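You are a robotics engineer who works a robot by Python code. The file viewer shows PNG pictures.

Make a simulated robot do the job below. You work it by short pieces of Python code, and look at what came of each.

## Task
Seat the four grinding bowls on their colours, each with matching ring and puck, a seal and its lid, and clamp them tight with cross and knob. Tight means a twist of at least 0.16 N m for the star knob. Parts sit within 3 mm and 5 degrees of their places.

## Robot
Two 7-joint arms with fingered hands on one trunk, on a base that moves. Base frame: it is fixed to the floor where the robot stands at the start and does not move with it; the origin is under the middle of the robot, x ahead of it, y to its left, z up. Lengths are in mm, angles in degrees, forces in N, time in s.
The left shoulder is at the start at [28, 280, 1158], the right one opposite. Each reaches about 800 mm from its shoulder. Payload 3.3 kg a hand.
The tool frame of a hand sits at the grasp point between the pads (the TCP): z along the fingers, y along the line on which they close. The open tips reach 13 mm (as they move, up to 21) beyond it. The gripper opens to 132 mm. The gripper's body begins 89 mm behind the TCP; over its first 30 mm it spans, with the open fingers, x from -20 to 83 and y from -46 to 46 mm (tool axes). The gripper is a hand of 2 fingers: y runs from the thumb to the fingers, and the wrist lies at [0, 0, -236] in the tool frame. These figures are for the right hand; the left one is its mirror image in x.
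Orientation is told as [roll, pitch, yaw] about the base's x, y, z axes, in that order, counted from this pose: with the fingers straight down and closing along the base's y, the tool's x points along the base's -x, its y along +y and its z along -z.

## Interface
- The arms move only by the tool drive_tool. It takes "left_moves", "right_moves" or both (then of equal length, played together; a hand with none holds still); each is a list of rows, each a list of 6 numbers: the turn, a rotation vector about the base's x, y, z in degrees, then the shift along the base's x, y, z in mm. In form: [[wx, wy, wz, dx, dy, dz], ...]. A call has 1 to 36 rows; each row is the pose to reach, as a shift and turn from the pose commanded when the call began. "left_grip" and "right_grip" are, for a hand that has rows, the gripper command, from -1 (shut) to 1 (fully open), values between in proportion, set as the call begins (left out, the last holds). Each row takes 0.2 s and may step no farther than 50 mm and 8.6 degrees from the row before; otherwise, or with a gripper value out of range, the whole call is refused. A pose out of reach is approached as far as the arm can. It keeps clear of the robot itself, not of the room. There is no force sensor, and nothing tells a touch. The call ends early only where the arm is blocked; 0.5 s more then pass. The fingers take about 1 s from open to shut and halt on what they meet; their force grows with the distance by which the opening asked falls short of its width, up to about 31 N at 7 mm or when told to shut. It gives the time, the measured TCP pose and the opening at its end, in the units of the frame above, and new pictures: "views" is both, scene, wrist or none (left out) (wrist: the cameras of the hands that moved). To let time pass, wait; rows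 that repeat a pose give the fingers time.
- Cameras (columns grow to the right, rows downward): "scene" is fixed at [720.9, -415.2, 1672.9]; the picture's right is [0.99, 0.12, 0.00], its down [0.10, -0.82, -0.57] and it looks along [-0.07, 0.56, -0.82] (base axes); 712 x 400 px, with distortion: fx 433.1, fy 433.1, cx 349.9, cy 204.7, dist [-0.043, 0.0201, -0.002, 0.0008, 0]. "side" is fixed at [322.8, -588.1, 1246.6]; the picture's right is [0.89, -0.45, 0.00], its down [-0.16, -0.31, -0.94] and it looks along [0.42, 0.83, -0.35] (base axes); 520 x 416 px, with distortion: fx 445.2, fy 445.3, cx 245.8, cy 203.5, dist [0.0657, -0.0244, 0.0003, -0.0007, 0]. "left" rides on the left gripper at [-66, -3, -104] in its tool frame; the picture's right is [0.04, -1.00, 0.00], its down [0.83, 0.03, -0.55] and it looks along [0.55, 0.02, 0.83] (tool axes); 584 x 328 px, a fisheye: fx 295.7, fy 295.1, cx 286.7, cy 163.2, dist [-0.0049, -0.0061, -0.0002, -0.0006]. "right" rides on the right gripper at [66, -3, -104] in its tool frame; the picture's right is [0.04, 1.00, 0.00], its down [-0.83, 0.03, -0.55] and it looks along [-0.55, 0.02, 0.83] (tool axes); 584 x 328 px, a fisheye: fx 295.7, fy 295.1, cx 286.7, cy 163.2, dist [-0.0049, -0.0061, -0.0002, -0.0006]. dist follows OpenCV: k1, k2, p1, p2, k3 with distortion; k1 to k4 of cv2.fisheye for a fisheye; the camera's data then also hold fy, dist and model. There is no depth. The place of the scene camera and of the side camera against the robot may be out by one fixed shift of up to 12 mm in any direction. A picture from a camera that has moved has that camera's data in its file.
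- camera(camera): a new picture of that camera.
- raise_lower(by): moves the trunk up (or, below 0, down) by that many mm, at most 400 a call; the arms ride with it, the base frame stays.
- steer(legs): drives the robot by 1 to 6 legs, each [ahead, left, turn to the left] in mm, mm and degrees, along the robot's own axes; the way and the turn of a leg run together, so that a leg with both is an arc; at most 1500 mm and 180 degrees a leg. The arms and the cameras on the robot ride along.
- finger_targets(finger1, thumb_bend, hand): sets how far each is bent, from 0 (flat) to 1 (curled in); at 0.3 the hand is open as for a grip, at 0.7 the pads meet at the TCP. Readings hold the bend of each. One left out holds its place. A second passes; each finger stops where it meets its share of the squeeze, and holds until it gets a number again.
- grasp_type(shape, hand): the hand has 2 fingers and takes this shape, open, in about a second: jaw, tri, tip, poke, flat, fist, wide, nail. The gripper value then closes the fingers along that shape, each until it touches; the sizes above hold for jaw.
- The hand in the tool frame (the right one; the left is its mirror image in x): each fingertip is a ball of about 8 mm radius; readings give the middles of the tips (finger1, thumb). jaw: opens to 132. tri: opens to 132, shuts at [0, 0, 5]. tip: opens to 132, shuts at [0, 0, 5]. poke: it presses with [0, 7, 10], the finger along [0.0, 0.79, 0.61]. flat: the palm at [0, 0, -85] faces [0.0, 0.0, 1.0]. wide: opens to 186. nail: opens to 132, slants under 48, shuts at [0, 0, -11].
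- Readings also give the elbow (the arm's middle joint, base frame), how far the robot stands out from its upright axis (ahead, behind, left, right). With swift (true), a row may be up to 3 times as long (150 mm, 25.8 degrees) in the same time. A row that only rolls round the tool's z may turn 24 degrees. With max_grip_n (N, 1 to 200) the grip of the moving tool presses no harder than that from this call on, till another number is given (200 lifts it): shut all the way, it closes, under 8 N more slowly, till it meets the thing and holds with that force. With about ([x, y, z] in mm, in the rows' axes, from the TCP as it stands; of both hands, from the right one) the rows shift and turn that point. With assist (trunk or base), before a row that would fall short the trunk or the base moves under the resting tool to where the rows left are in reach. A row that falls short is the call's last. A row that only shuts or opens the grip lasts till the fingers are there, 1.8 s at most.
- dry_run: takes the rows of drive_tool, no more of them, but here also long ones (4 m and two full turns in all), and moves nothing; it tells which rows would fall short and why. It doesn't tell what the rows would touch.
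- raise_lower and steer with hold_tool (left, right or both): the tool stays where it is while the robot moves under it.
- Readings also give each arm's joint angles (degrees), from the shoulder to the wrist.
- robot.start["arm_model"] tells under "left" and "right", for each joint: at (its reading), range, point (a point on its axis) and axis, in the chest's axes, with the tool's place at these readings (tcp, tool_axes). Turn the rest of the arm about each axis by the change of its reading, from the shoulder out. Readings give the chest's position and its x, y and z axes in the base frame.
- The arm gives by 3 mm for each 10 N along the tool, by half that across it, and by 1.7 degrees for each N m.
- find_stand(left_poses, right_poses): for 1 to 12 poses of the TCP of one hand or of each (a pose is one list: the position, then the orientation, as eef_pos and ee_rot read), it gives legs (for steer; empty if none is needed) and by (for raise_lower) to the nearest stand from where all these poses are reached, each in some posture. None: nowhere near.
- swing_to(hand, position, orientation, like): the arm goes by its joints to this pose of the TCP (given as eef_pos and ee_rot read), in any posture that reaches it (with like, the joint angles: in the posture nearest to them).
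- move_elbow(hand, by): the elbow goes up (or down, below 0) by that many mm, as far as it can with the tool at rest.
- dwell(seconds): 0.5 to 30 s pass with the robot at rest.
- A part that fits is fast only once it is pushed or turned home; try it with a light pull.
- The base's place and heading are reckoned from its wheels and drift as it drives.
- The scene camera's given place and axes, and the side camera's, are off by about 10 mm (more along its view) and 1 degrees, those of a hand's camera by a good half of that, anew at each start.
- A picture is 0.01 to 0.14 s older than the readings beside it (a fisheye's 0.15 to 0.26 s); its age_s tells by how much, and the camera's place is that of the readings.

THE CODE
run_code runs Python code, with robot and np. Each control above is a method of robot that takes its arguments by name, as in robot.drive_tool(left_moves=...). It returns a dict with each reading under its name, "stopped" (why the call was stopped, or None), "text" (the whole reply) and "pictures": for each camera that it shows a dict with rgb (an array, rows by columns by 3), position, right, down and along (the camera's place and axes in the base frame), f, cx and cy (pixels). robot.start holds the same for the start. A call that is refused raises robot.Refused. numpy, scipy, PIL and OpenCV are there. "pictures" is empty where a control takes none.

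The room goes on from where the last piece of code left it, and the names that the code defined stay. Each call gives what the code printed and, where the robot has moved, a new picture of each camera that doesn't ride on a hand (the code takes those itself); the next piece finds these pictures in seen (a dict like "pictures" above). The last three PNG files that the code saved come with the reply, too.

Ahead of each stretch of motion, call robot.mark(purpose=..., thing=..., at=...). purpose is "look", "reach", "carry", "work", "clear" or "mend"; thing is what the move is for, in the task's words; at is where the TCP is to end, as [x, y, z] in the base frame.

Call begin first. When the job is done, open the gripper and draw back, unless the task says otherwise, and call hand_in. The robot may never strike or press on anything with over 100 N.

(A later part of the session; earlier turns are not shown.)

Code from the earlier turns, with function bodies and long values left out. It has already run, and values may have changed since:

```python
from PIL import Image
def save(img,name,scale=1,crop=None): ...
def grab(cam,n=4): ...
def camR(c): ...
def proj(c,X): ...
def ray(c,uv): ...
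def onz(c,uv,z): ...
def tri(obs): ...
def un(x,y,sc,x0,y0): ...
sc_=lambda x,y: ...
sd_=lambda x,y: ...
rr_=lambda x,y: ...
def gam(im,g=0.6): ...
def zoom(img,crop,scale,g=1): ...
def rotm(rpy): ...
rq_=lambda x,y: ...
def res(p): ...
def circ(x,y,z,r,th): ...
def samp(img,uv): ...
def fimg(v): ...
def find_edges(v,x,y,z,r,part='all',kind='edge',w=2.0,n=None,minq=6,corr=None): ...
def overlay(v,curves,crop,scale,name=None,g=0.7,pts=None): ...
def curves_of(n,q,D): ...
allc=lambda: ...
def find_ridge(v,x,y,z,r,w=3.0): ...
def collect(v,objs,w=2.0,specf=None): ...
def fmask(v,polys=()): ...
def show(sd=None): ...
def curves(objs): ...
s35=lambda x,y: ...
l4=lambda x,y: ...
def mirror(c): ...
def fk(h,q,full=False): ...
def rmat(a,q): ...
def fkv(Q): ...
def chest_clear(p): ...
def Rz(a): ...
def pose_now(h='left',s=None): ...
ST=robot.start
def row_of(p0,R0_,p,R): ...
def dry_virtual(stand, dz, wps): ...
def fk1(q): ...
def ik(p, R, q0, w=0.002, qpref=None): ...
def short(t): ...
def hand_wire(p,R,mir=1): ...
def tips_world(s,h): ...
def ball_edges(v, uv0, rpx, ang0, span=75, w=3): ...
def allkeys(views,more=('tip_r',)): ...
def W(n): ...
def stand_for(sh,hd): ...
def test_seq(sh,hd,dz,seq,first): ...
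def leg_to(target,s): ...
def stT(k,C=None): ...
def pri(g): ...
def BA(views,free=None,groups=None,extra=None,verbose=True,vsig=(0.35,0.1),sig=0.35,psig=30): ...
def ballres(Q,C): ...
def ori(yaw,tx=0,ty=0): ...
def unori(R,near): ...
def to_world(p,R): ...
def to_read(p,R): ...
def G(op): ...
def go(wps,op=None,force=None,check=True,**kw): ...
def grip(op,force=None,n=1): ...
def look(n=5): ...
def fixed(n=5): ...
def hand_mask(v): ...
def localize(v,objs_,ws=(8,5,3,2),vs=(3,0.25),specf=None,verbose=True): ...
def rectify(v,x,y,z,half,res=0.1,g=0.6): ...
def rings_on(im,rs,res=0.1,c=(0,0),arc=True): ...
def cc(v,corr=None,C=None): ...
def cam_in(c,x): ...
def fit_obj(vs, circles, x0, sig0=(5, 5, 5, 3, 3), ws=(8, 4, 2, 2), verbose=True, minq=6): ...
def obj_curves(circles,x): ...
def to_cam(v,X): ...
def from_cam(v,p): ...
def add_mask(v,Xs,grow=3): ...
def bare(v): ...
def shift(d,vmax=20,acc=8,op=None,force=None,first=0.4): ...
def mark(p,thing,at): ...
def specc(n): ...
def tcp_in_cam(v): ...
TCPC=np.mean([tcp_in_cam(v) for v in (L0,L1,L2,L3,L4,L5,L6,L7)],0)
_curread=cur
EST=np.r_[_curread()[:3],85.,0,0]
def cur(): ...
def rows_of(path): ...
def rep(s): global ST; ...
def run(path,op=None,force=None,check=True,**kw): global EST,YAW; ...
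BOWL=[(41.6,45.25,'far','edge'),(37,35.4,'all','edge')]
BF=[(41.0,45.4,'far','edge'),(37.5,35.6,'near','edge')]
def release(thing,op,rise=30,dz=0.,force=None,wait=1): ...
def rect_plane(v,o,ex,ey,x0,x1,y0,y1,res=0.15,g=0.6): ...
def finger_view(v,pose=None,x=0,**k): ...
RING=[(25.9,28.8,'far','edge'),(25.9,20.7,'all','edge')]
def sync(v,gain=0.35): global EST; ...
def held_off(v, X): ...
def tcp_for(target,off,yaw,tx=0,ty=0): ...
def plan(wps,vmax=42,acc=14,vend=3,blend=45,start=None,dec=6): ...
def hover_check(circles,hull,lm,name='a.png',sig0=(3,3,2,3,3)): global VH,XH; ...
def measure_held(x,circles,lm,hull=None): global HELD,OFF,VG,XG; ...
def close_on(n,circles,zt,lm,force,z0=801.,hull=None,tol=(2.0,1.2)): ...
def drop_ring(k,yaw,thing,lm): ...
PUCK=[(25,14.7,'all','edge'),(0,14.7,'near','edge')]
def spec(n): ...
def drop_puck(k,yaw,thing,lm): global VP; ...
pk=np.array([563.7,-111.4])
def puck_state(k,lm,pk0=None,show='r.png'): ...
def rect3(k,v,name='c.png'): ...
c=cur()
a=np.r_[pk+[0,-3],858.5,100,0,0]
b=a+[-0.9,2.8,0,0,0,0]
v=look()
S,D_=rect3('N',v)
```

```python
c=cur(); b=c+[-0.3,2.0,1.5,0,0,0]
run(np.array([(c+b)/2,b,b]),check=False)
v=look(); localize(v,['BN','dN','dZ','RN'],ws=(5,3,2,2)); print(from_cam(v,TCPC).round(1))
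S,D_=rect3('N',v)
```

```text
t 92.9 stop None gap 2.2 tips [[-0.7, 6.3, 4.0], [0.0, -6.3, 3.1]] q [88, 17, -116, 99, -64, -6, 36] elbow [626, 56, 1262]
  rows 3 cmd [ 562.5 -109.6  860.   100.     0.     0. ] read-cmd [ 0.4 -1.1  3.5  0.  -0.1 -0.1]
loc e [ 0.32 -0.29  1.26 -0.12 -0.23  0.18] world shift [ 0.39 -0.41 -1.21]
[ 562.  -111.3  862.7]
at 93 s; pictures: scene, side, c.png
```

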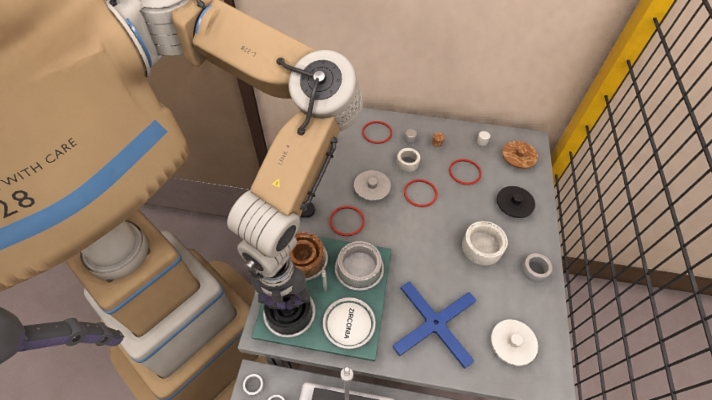

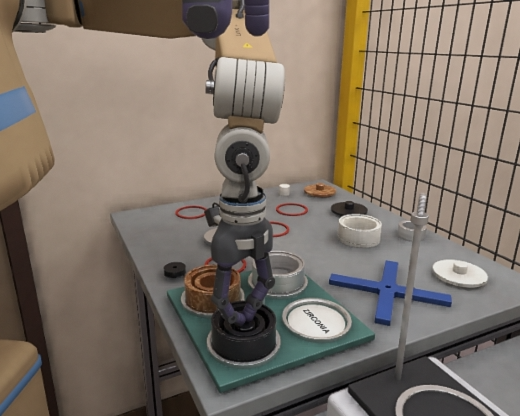

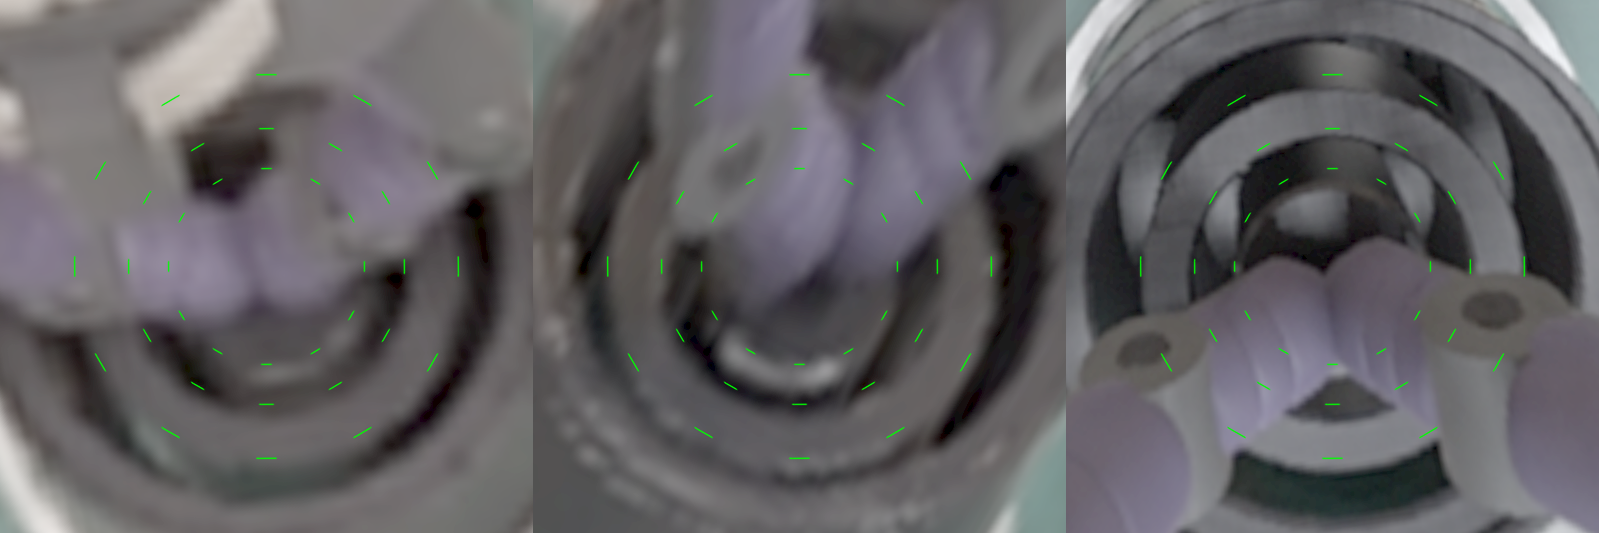

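```python
SEAL=[(2,38.6,'all','red')]; SH=[(4,41.5),(0,41.5)]
mark('clear','nitride puck',cur()+[0,0,20,0,0,0])
c=cur(); run(np.array([c+[0,0.5,5,0,0,0],c+[0,0,18,0,0,0]]),check=False)
mark('reach','seal',[*W('s1'),814])
c=cur(); go([[c[0],c[1],940,100],[600,10,942,100],[*W('s1')+[-3,-8],885,100],[*W('s1'),822,100]],op=100,blend=45)
v=look(); localize(v,['BA','BS','knob','RA'],ws=(6,4,2,2)); tr=sync(v); xs=fit_obj(v,SEAL,[*W('s1'),801],sig0=(5,5,.5,.3,.3),ws=(5,3,2))
overlay(v,curves(['BA','BS','knob','RA'])+obj_curves(SH,xs),(0,0,584,328),2.7,'a.png'); VS=v
S,D_=fixed(10); Image.fromarray(np.hstack([rings_on(rectify(u,*W('BN'),850.6,50,res=.15,g=.5),[14.7,20.7,28.8],res=.15) for u in(S,D_)])).save('c.png')
fit_obj([S,D_],[(25.7,14.7,'far','edge')],[*W('BN'),825],sig0=(3,3,.3,.2,.2),ws=(3,2,2)); fit_obj([S,D_],RING,[*W('BN'),825],sig0=(3,3,.3,.2,.2),ws=(3,2,2)); fit_obj([S,D_],BF,[*W('BN'),815.2],sig0=(3,3,.3,.2,.2),ws=(3,2,2))
```

```text
t 93.7 stop None gap 3.6 tips [[0.3, 9.0, 5.2], [-0.3, -8.9, 3.9]] q [90, 18, -114, 101, -66, -5, 38] elbow [627, 59, 1270]
  rows 2 cmd [ 562.5 -109.6  878.   100.     0.     0. ] read-cmd [ 0.1 -0.3  0.   0.1  0.1  0. ]
t 96.8 stop None gap 99.4 tips [[-0.1, 57.6, 5.8], [0.5, -57.7, 4.4]] q [84, 65, -123, 109, -53, -15, -5] elbow [623, 297, 1255]
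  rows 14 cmd [646.  136.8 822.  100.    0.    0. ] read-cmd [ 0.3  0.2 -0.1  0.1  0.1  0. ]
loc e [-1.3   2.16 -2.79 -0.05  0.1   0.27] world shift [-1.25 -0.44  3.52]
true-est [-1.3  1.2  3.6] true [644.7 138.  825.6]
obj [644.91 137.21 800.59   0.05   0.02] sd [0.13 0.16 0.28 0.27 0.28] n [64] med 0.09
obj [ 562.89 -110.06  825.      0.      0.  ] sd [0.94 1.84 0.3  0.2  0.2 ] n [4, 8] med 0.46
obj [ 562.85 -110.69  824.98    0.01   -0.  ] sd [0.42 0.52 0.28 0.2  0.2 ] n [15, 21, 17, 21] med 0.17
obj [ 562.77 -108.9   815.22   -0.01    0.02] sd [0.43 0.55 0.28 0.2  0.2 ] n [23, 14, 20, 17] med 0.21
at 97 s; pictures: scene, side, a.png, c.png
```

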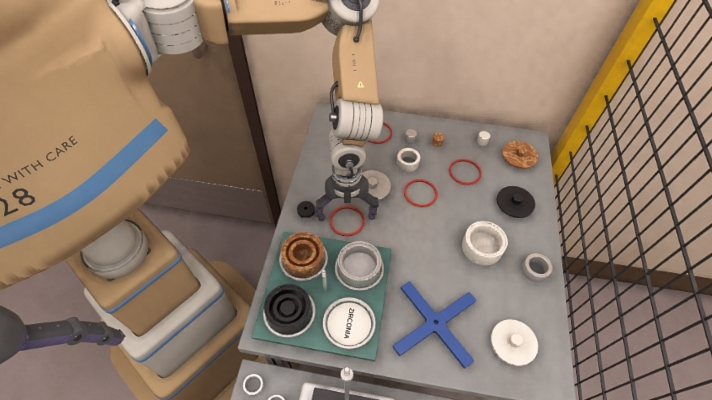

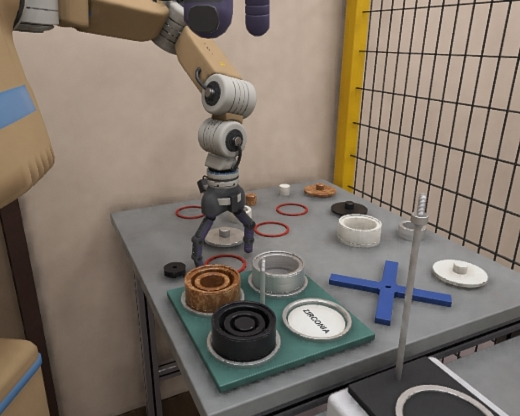

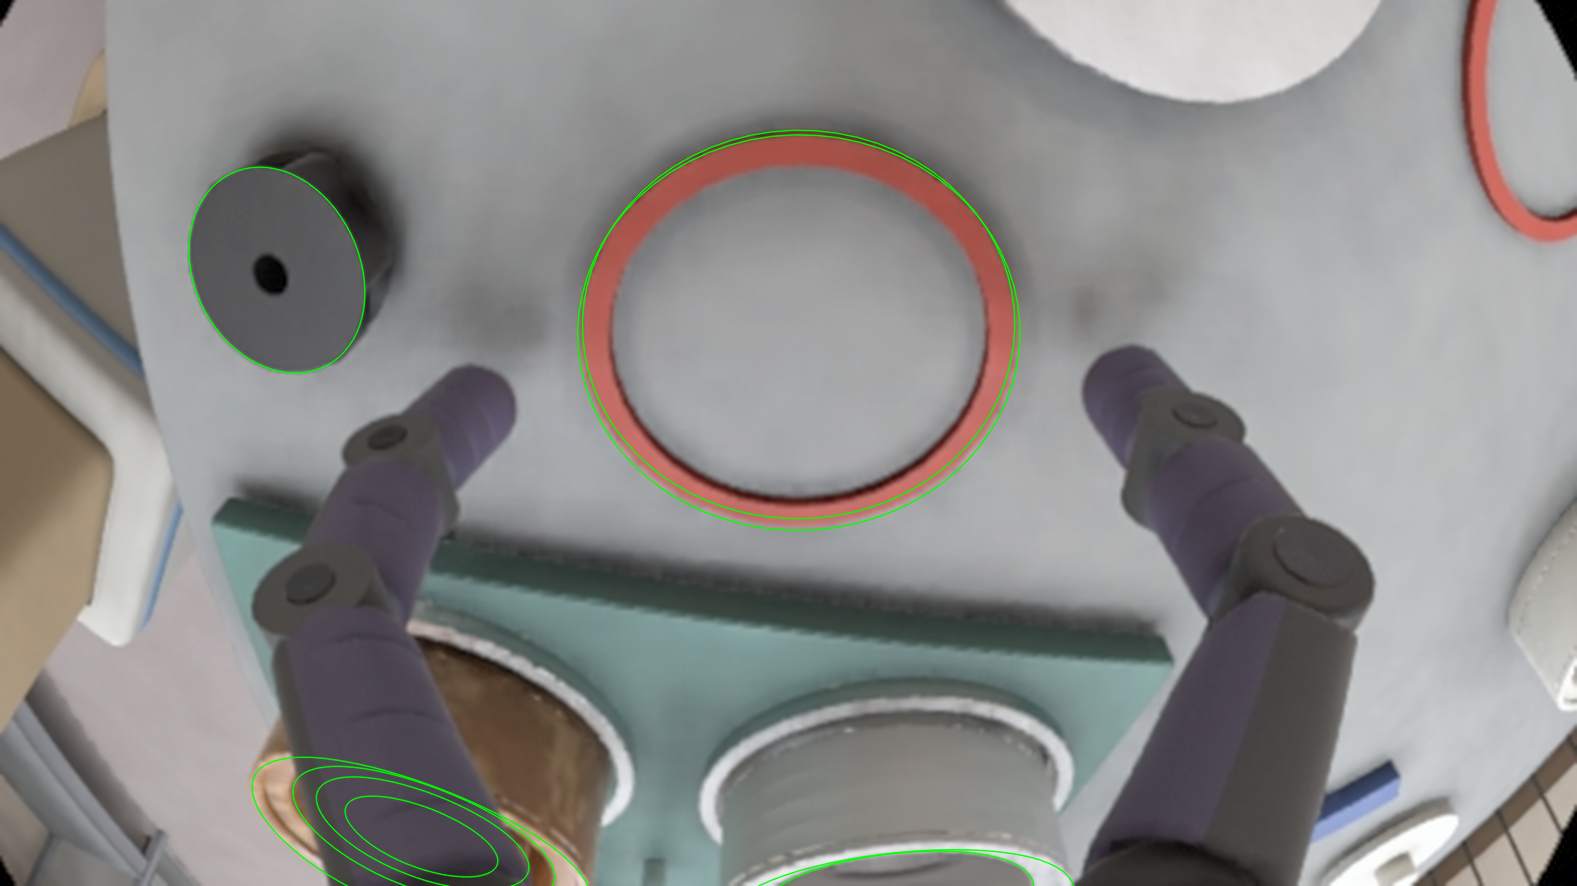

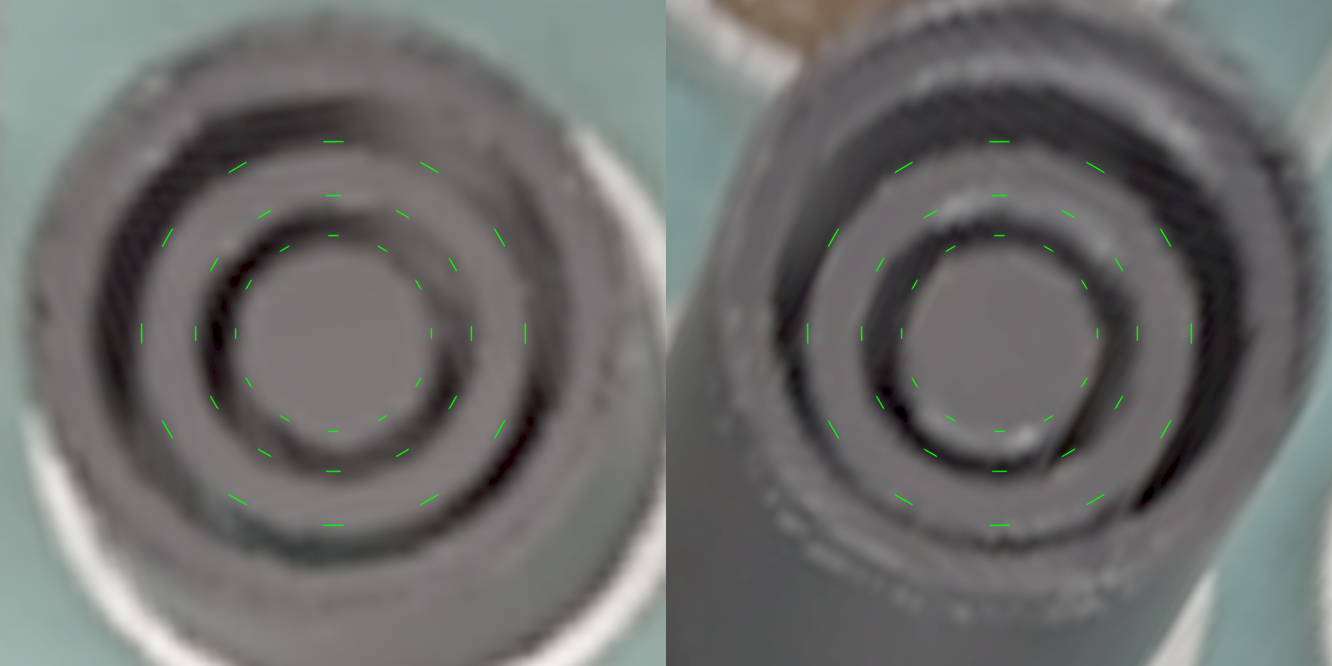

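```python
for lm in (['s1'],['knob'],['s1','knob','lS','s2']):
    v=dict(VS); v.pop('e'); localize(v,lm,ws=(8,5,3,2,2)); print(lm,from_cam(v,TCPC).round(1))
v=look(); print(v['age_s'],v['std'],VS['std']); localize(v,['s1','knob','lS','s2'],ws=(8,5,3,2,2)); print(from_cam(v,TCPC).round(1), _curread().round(1))
tw=[to_world(t,np.eye(3))[0] for t in tips_world(ST,'left')]
Image.fromarray(np.hstack([overlay(S,[],(305,180,390,245),9,pts=proj(cc(S),tw)),overlay(D_,[],(180,215,265,280),9,pts=proj(cc(D_),tw))])).save('c.png')
Image.fromarray(np.hstack([rings_on(rectify(v,*W('s1'),z,46,res=.12,g=.8),[36,41],res=.12) for z in(801,805)])).save('b.png')
```

```text
loc e [-0.59  2.58 -2.86  0.03  0.02  0.01] world shift [-0.5  -0.65  3.81]
['s1'] [645.7 137.6 826. ]
loc e [-1.81  2.36 -2.62  0.02  0.06  0.03] world shift [-1.72 -0.77  3.48]
['knob'] [644.4 137.5 825.7]
loc e [-0.39  3.21 -3.47 -0.18  0.13 -0.03] world shift [-0.28 -0.81  4.66]
['s1', 'knob', 'lS', 's2'] [645.6 137.8 826.6]
0.249 7.493932723999023 3.956918954849243
loc e [-0.39  3.22 -3.47 -0.18  0.13 -0.03] world shift [-0.28 -0.81  4.67]
[645.6 137.8 826.6] [646.3 137.  821.9 100.1   0.1   0. ]
at 97 s; pictures: c.png, b.png
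```

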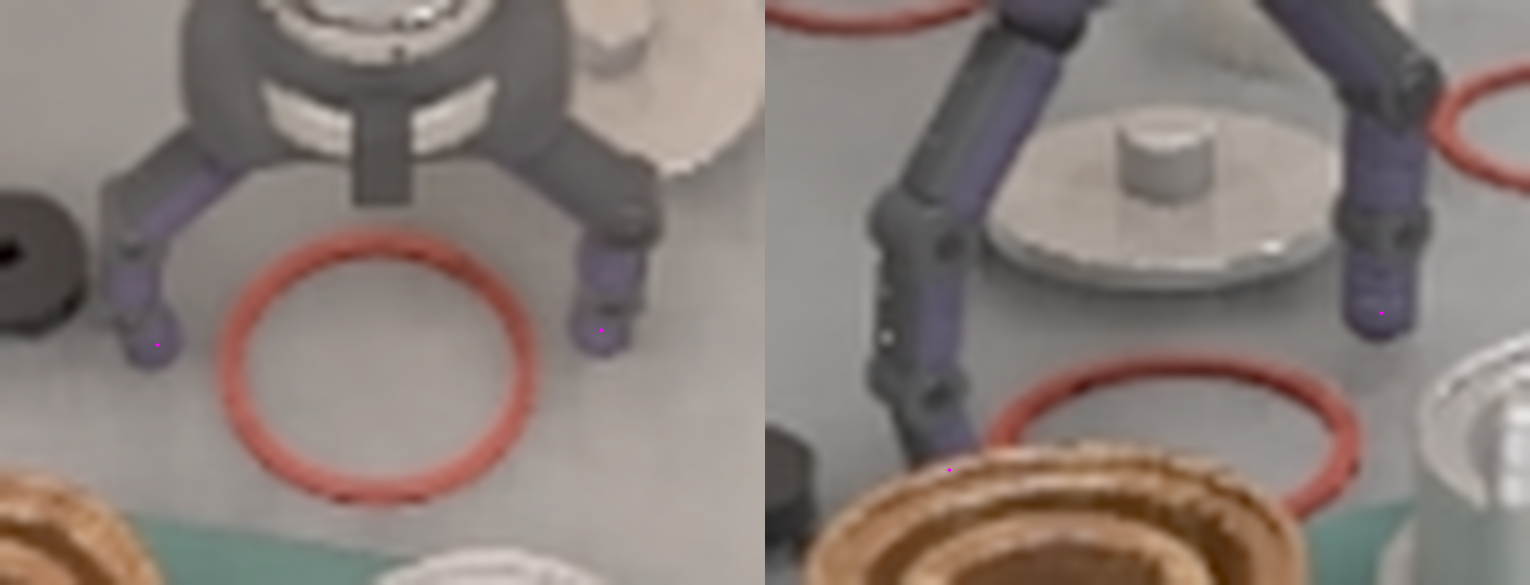

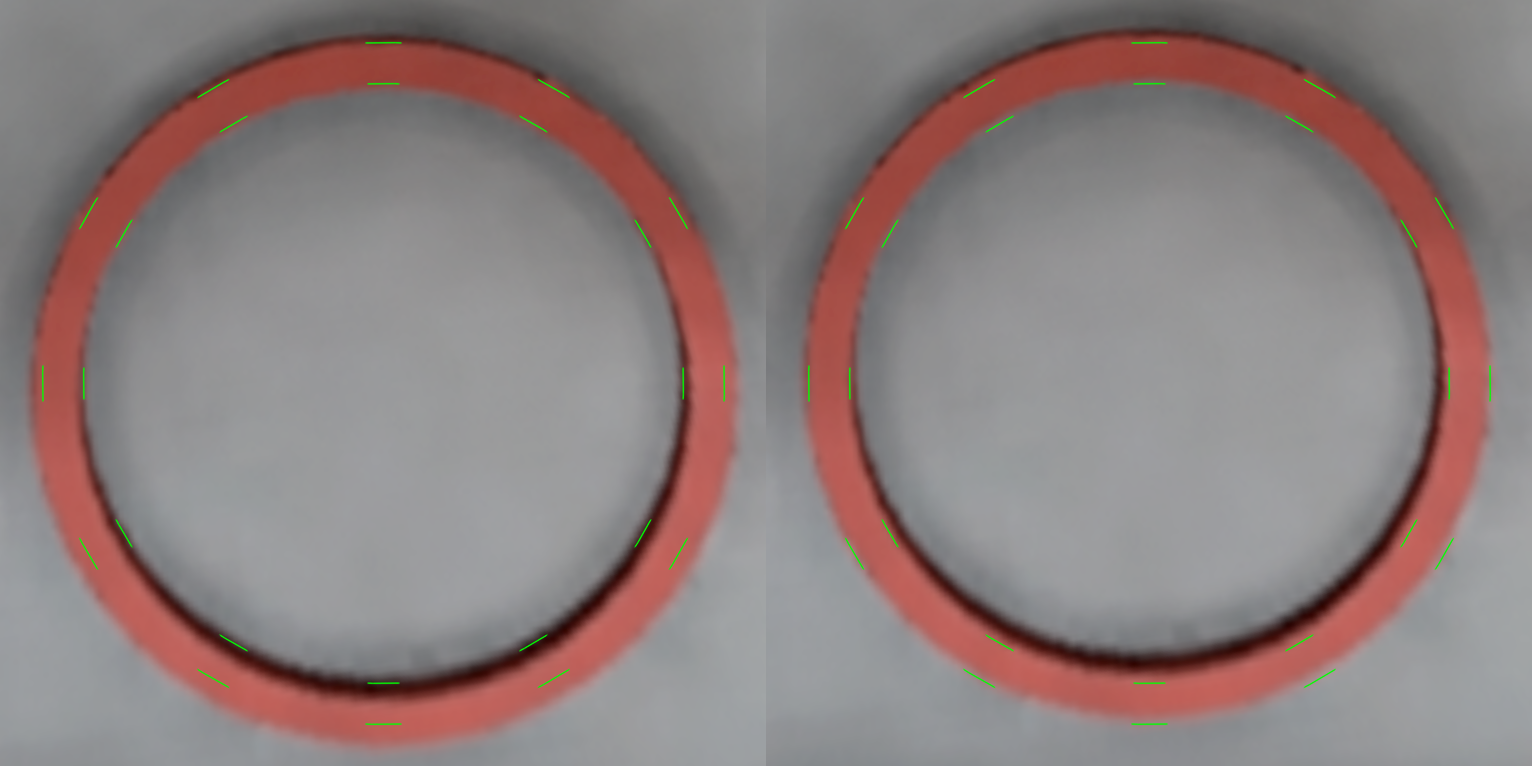

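```python
EST[:3]=[646.1,137.0,822.0]
c=cur(); a=np.r_[W('s1'),814.2,100,0,0]
run(np.array([c+[0,0,-4,0,0,0],a+[0,0,1,0,0,0],a]),op=90,check=False); grip(0,force=5)
v=look(); localize(v,['knob','lS','s2'],ws=(6,3,2,2)); print(from_cam(v,TCPC).round(1)); xs=fit_obj(v,SEAL,[*W('s1'),801],sig0=(5,5,1,2,2),ws=(5,3,2)); V1=v
S,D_=fixed(4); Image.fromarray(np.hstack([finger_view(S),finger_view(v)])).save('b.png')
overlay(v,obj_curves(SH,xs),(120,30,470,260),4.5,'a.png')
```

```text
t 97.9 stop None gap 89.6 tips [[0.3, 53.2, 4.8], [-0.3, -53.8, 4.9]] q [82, 64, -123, 107, -51, -15, -5] elbow [621, 292, 1251]
  rows 3 cmd [646.  136.8 814.2 100.    0.    0. ] read-cmd [-1.2 -0.3 -0.3  0.1  0.1  0. ]
t 99.4 stop None gap 62.1 tips [[-0.1, 36.7, 4.8], [-0.1, -41.0, 3.6]] q [82, 64, -123, 107, -51, -15, -5] elbow [623, 294, 1249]
loc e [-0.72  0.08  1.21  0.02  0.09  0.  ] world shift [-0.61 -0.82 -0.96]
[644.4 136.7 815.5]
obj [646.09 137.05 801.36  -0.13  -0.08] sd [0.16 0.2  0.52 0.67 0.67] n [49] med 0.08
at 99 s; pictures: scene, side, b.png, a.png
```

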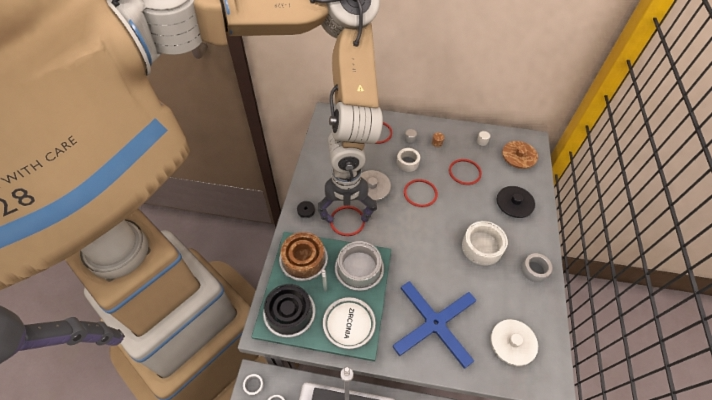

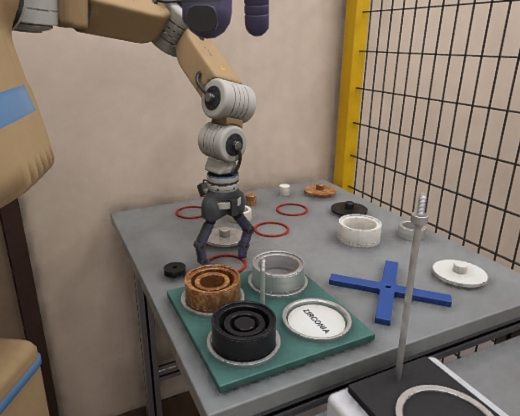

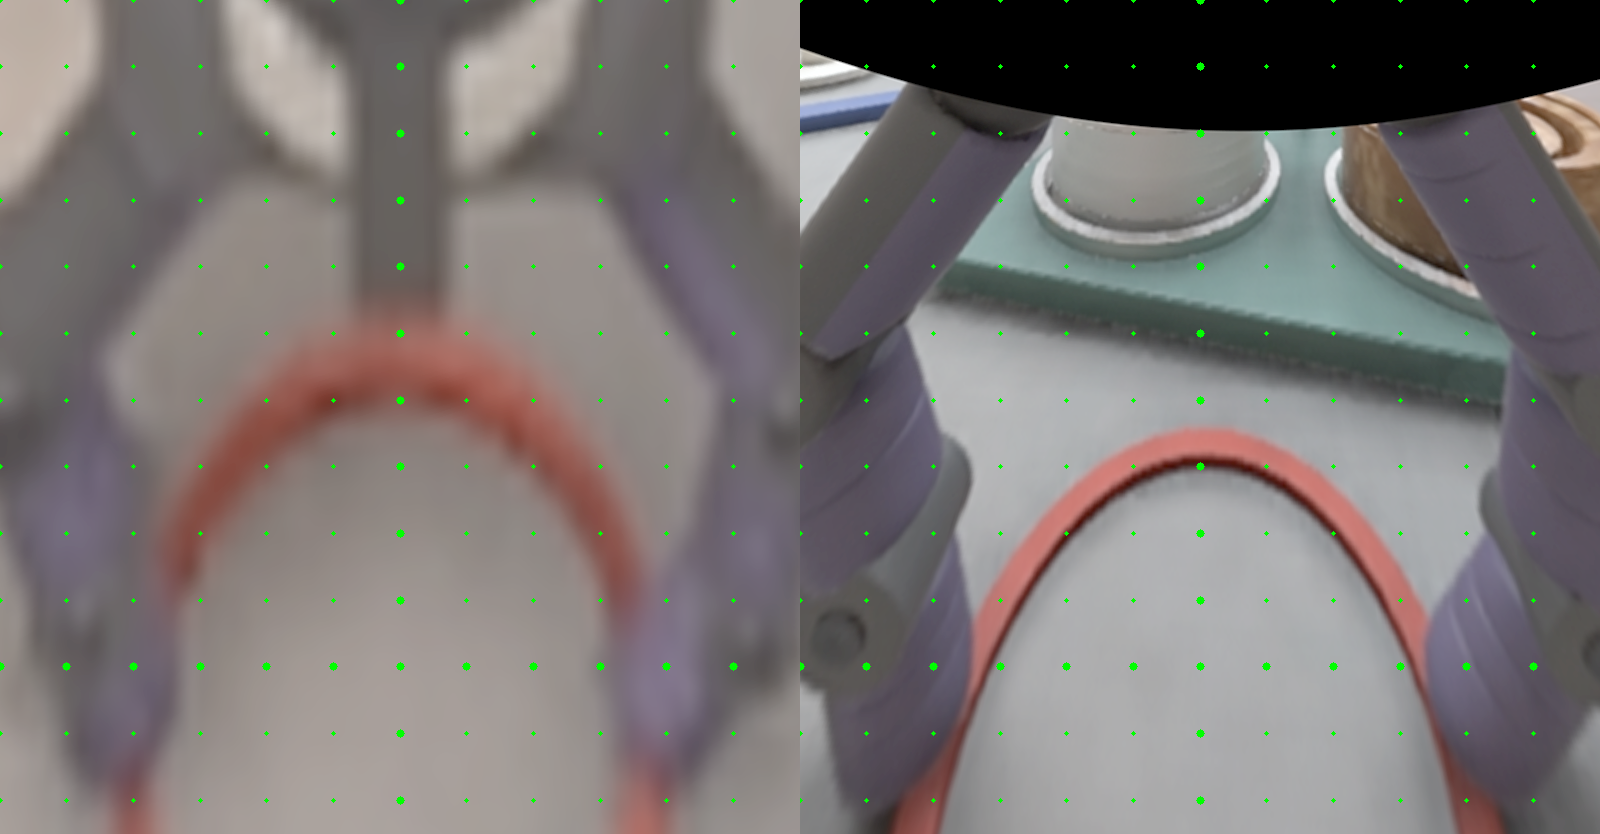

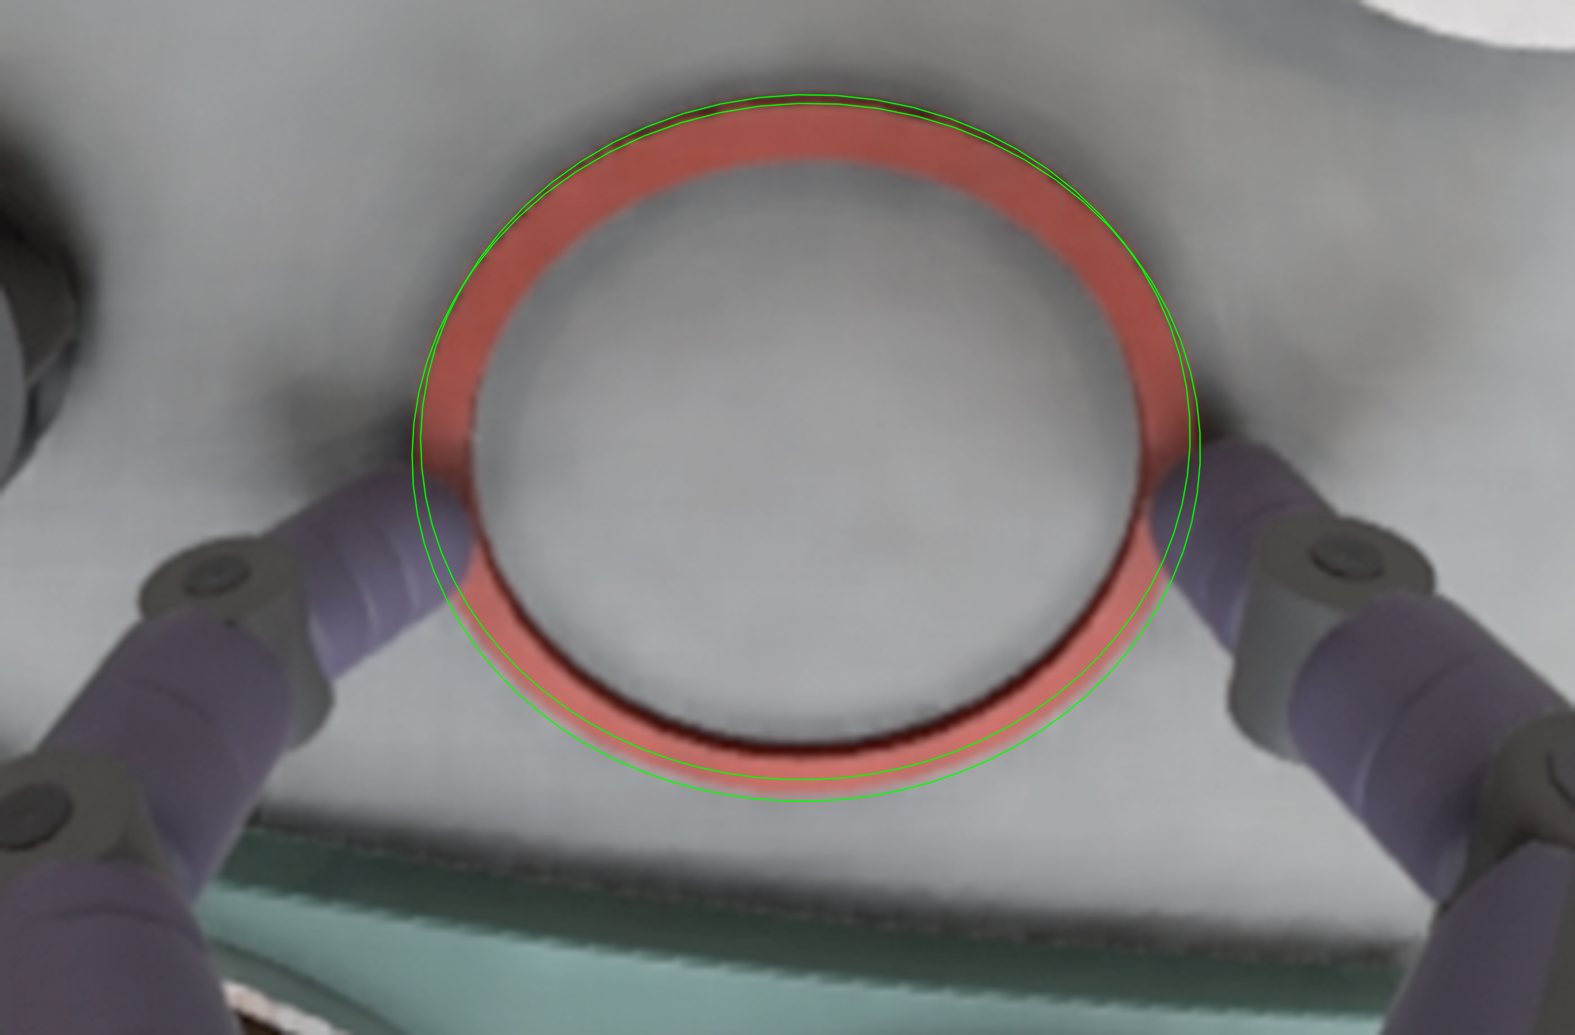

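```python
def ydir(yaw): return ori(yaw)[:2,1]
ys=112; g=W('s1')+38.5*ydir(ys)
mark('mend','seal',[*g,800])
c=cur(); go([[c[0],c[1],836,100],[*g,842,ys]],op=72,blend=15)
rep(robot.grasp_type(shape='nail',hand='left'))
c=cur(); run(np.array([c+[0,0,-2,0,0,0],c+[0,0,-6,0,0,0],c+[0,0,-11,0,0,0],c+[0,0,-16,0,0,0],c+[0,0,-20,0,0,0],c+[0,0,-23,0,0,0],c+[0,0,-24,0,0,0]]),op=16,force=5,check=False)
v=look(); S,D_=fixed(4); Image.fromarray(np.hstack([finger_view(S),finger_view(v)])).save('b.png'); print(robot.dry_run(left_moves=[[0]*6])['text'])
overlay(v,curves(['s1','knob']),(0,0,584,328),2.7,'a.png')
```

```text
t 101.1 stop None gap 72.1 tips [[0.2, 43.6, 4.6], [-0.2, -44.9, 5.1]] q [84, 64, -121, 119, -59, -20, 18] elbow [622, 291, 1256]
  rows 6 cmd [610.3 122.4 842.  112.    0.    0. ] read-cmd [-2.3  0.2 -0.1  0.3  0.3 -0.1]
t 102.0 stop None gap 126.0 tips [[0.2, 73.0, 5.1], [0.5, -74.1, 4.4]] q [84, 64, -121, 119, -59, -20, 18] elbow [622, 291, 1256]
t 103.8 stop None gap 37.2 tips [[-0.1, 17.9, -11.0], [0.6, -28.4, -10.5]] q [80, 62, -121, 115, -54, -21, 15] elbow [624, 286, 1243]
  rows 7 cmd [610.3 122.4 818.  112.    0.    0. ] read-cmd [-1.3  0.6  0.1  0.3  0.3 -0.1]
every row is in reach
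left fingertips at the last pose, as now bent (base frame): [[594.0, 117.0, 830.0], [629.0, 131.0, 830.0]]
at 104 s; pictures: scene, side, b.png, a.png
```

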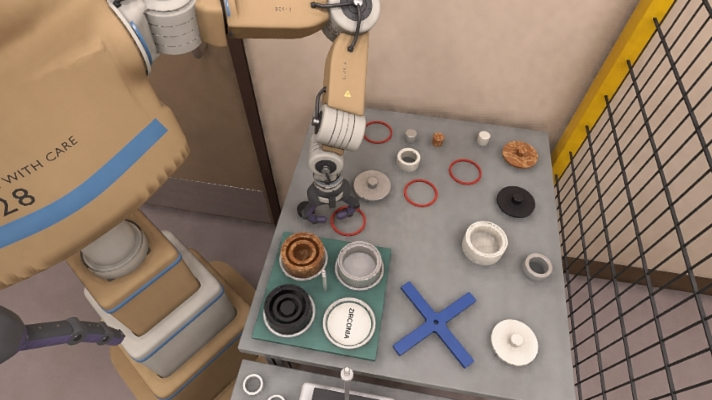

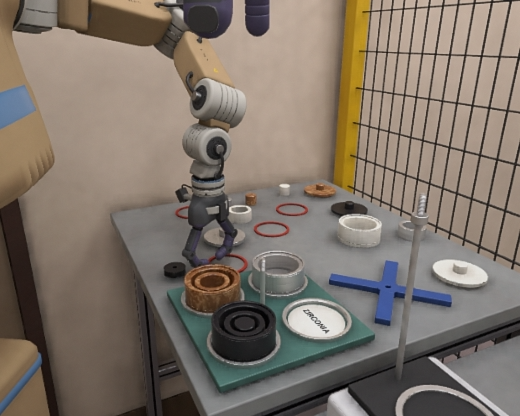

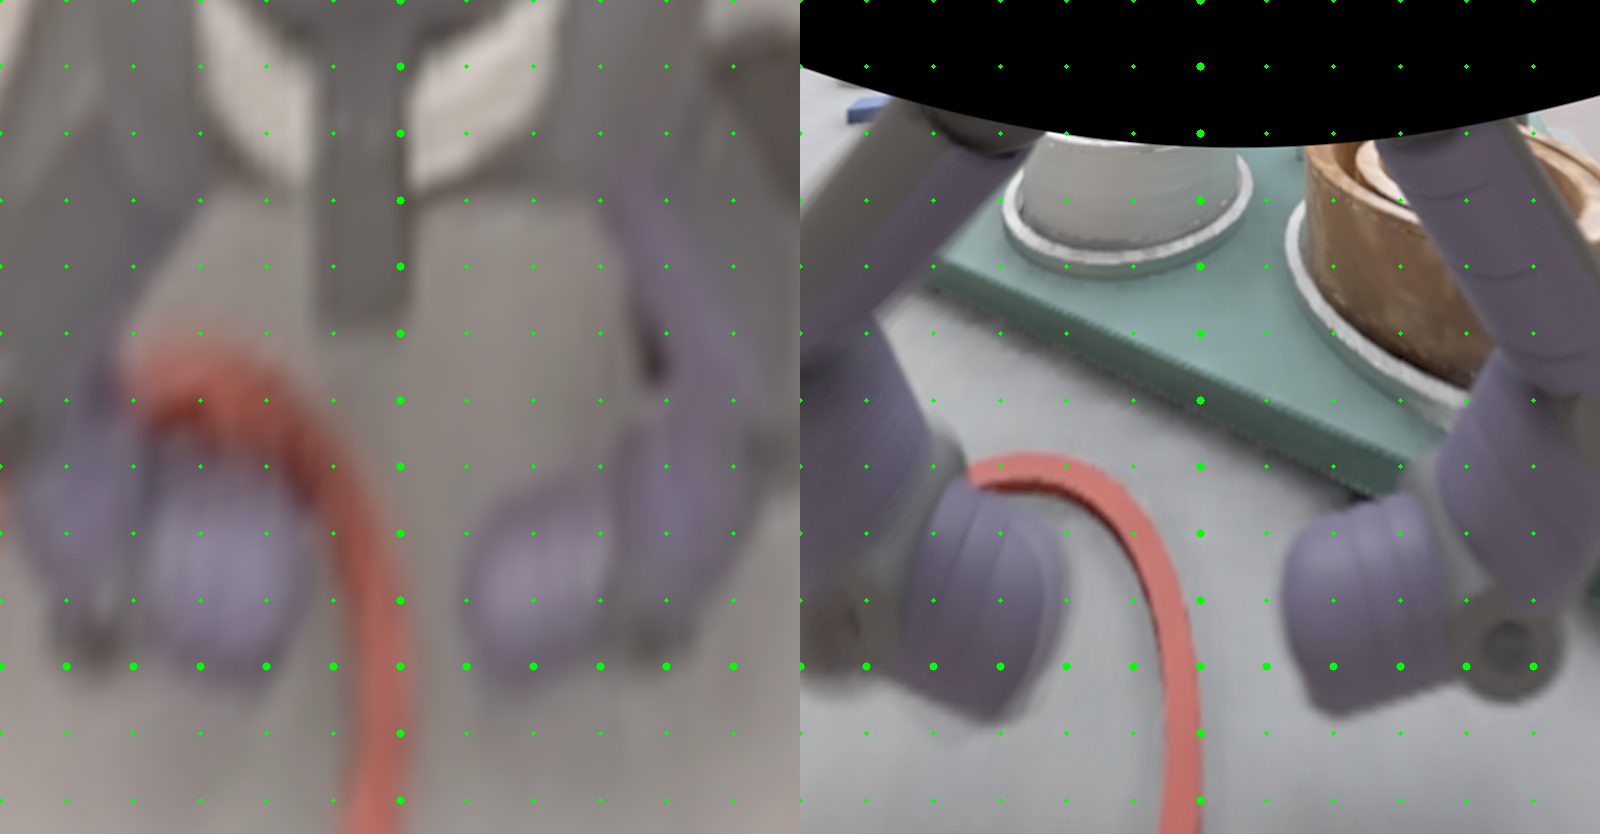

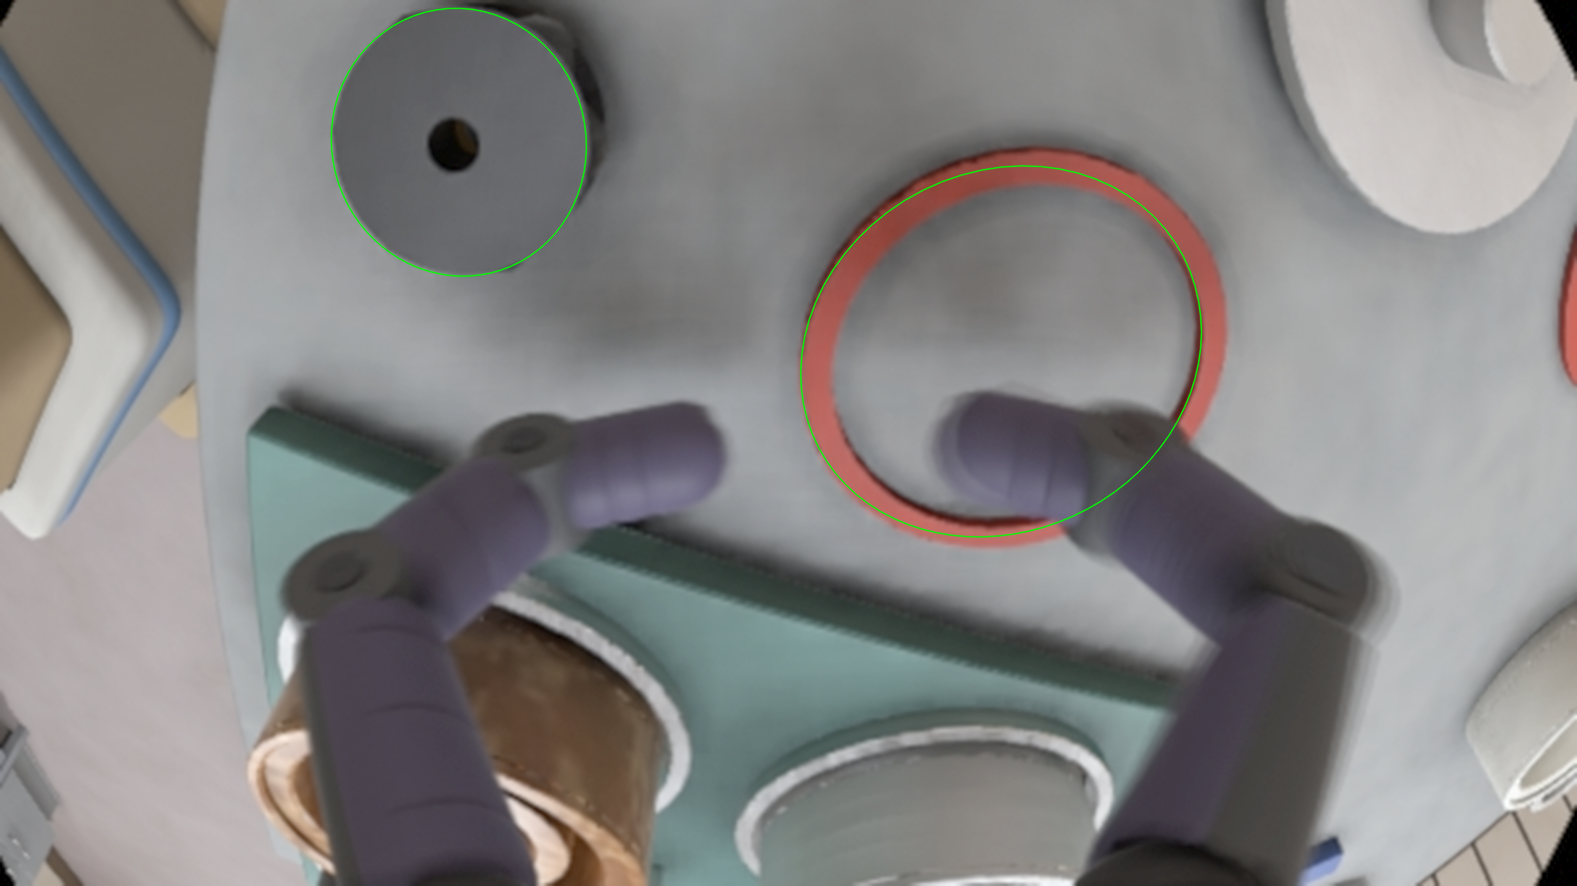

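```python
def settle(pth,n=1): return np.vstack([pth]+[pth[-1:]]*n)
localize(v,['knob','lS','BS','s2'],ws=(6,3,2,2)); print(from_cam(v,TCPC).round(1)); xs=fit_obj(v,SEAL,[*W('s1'),801],sig0=(5,5,.3,.2,.2),ws=(7,3,2))
g=xs[:2]+38.5*ydir(ys); print(g,cur())
mark('reach','seal',[*g,798.6])
run(settle(plan([[*g,808,ys],[*g,798.6,ys]],vmax=6,acc=4,dec=2,blend=4)),op=16,force=5,check=False)
v=look(); localize(v,['knob','lS','s2'],ws=(6,3,2,2)); print(from_cam(v,TCPC).round(1))
S,D_=fixed(4); Image.fromarray(np.hstack([finger_view(S),finger_view(v)])).save('b.png')
overlay(v,curves(['knob']),(120,30,470,260),4.5,'a.png')
```

```text
loc e [ 0.34  0.44 -1.18  0.02 -0.03  0.06] world shift [0.23 0.38 1.23]
[609.7 123.8 818.4]
obj [649.07 138.1  801.2   -0.    -0.02] sd [0.17 0.16 0.27 0.2  0.2 ] n [47] med 0.28
[613.37448977 123.68106676] [610.29869043 122.35279414 818.         112.           0.           0.        ]
t 105.7 stop None gap 16.2 tips [[0.0, 16.4, -11.9], [-0.8, -16.8, -10.6]] q [76, 61, -121, 111, -50, -21, 12] elbow [626, 282, 1234]
  rows 6 cmd [613.4 123.7 798.6 112.    0.    0. ] read-cmd [ 0.5  1.3 -0.4  0.3  0.3 -0.1]
loc e [-0.65 -0.5  -0.14 -0.   -0.01 -0.07] world shift [-0.78  0.24 -0.16]
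[612.2 125.1 798.8]
at 106 s; pictures: scene, side, b.png, a.png
```

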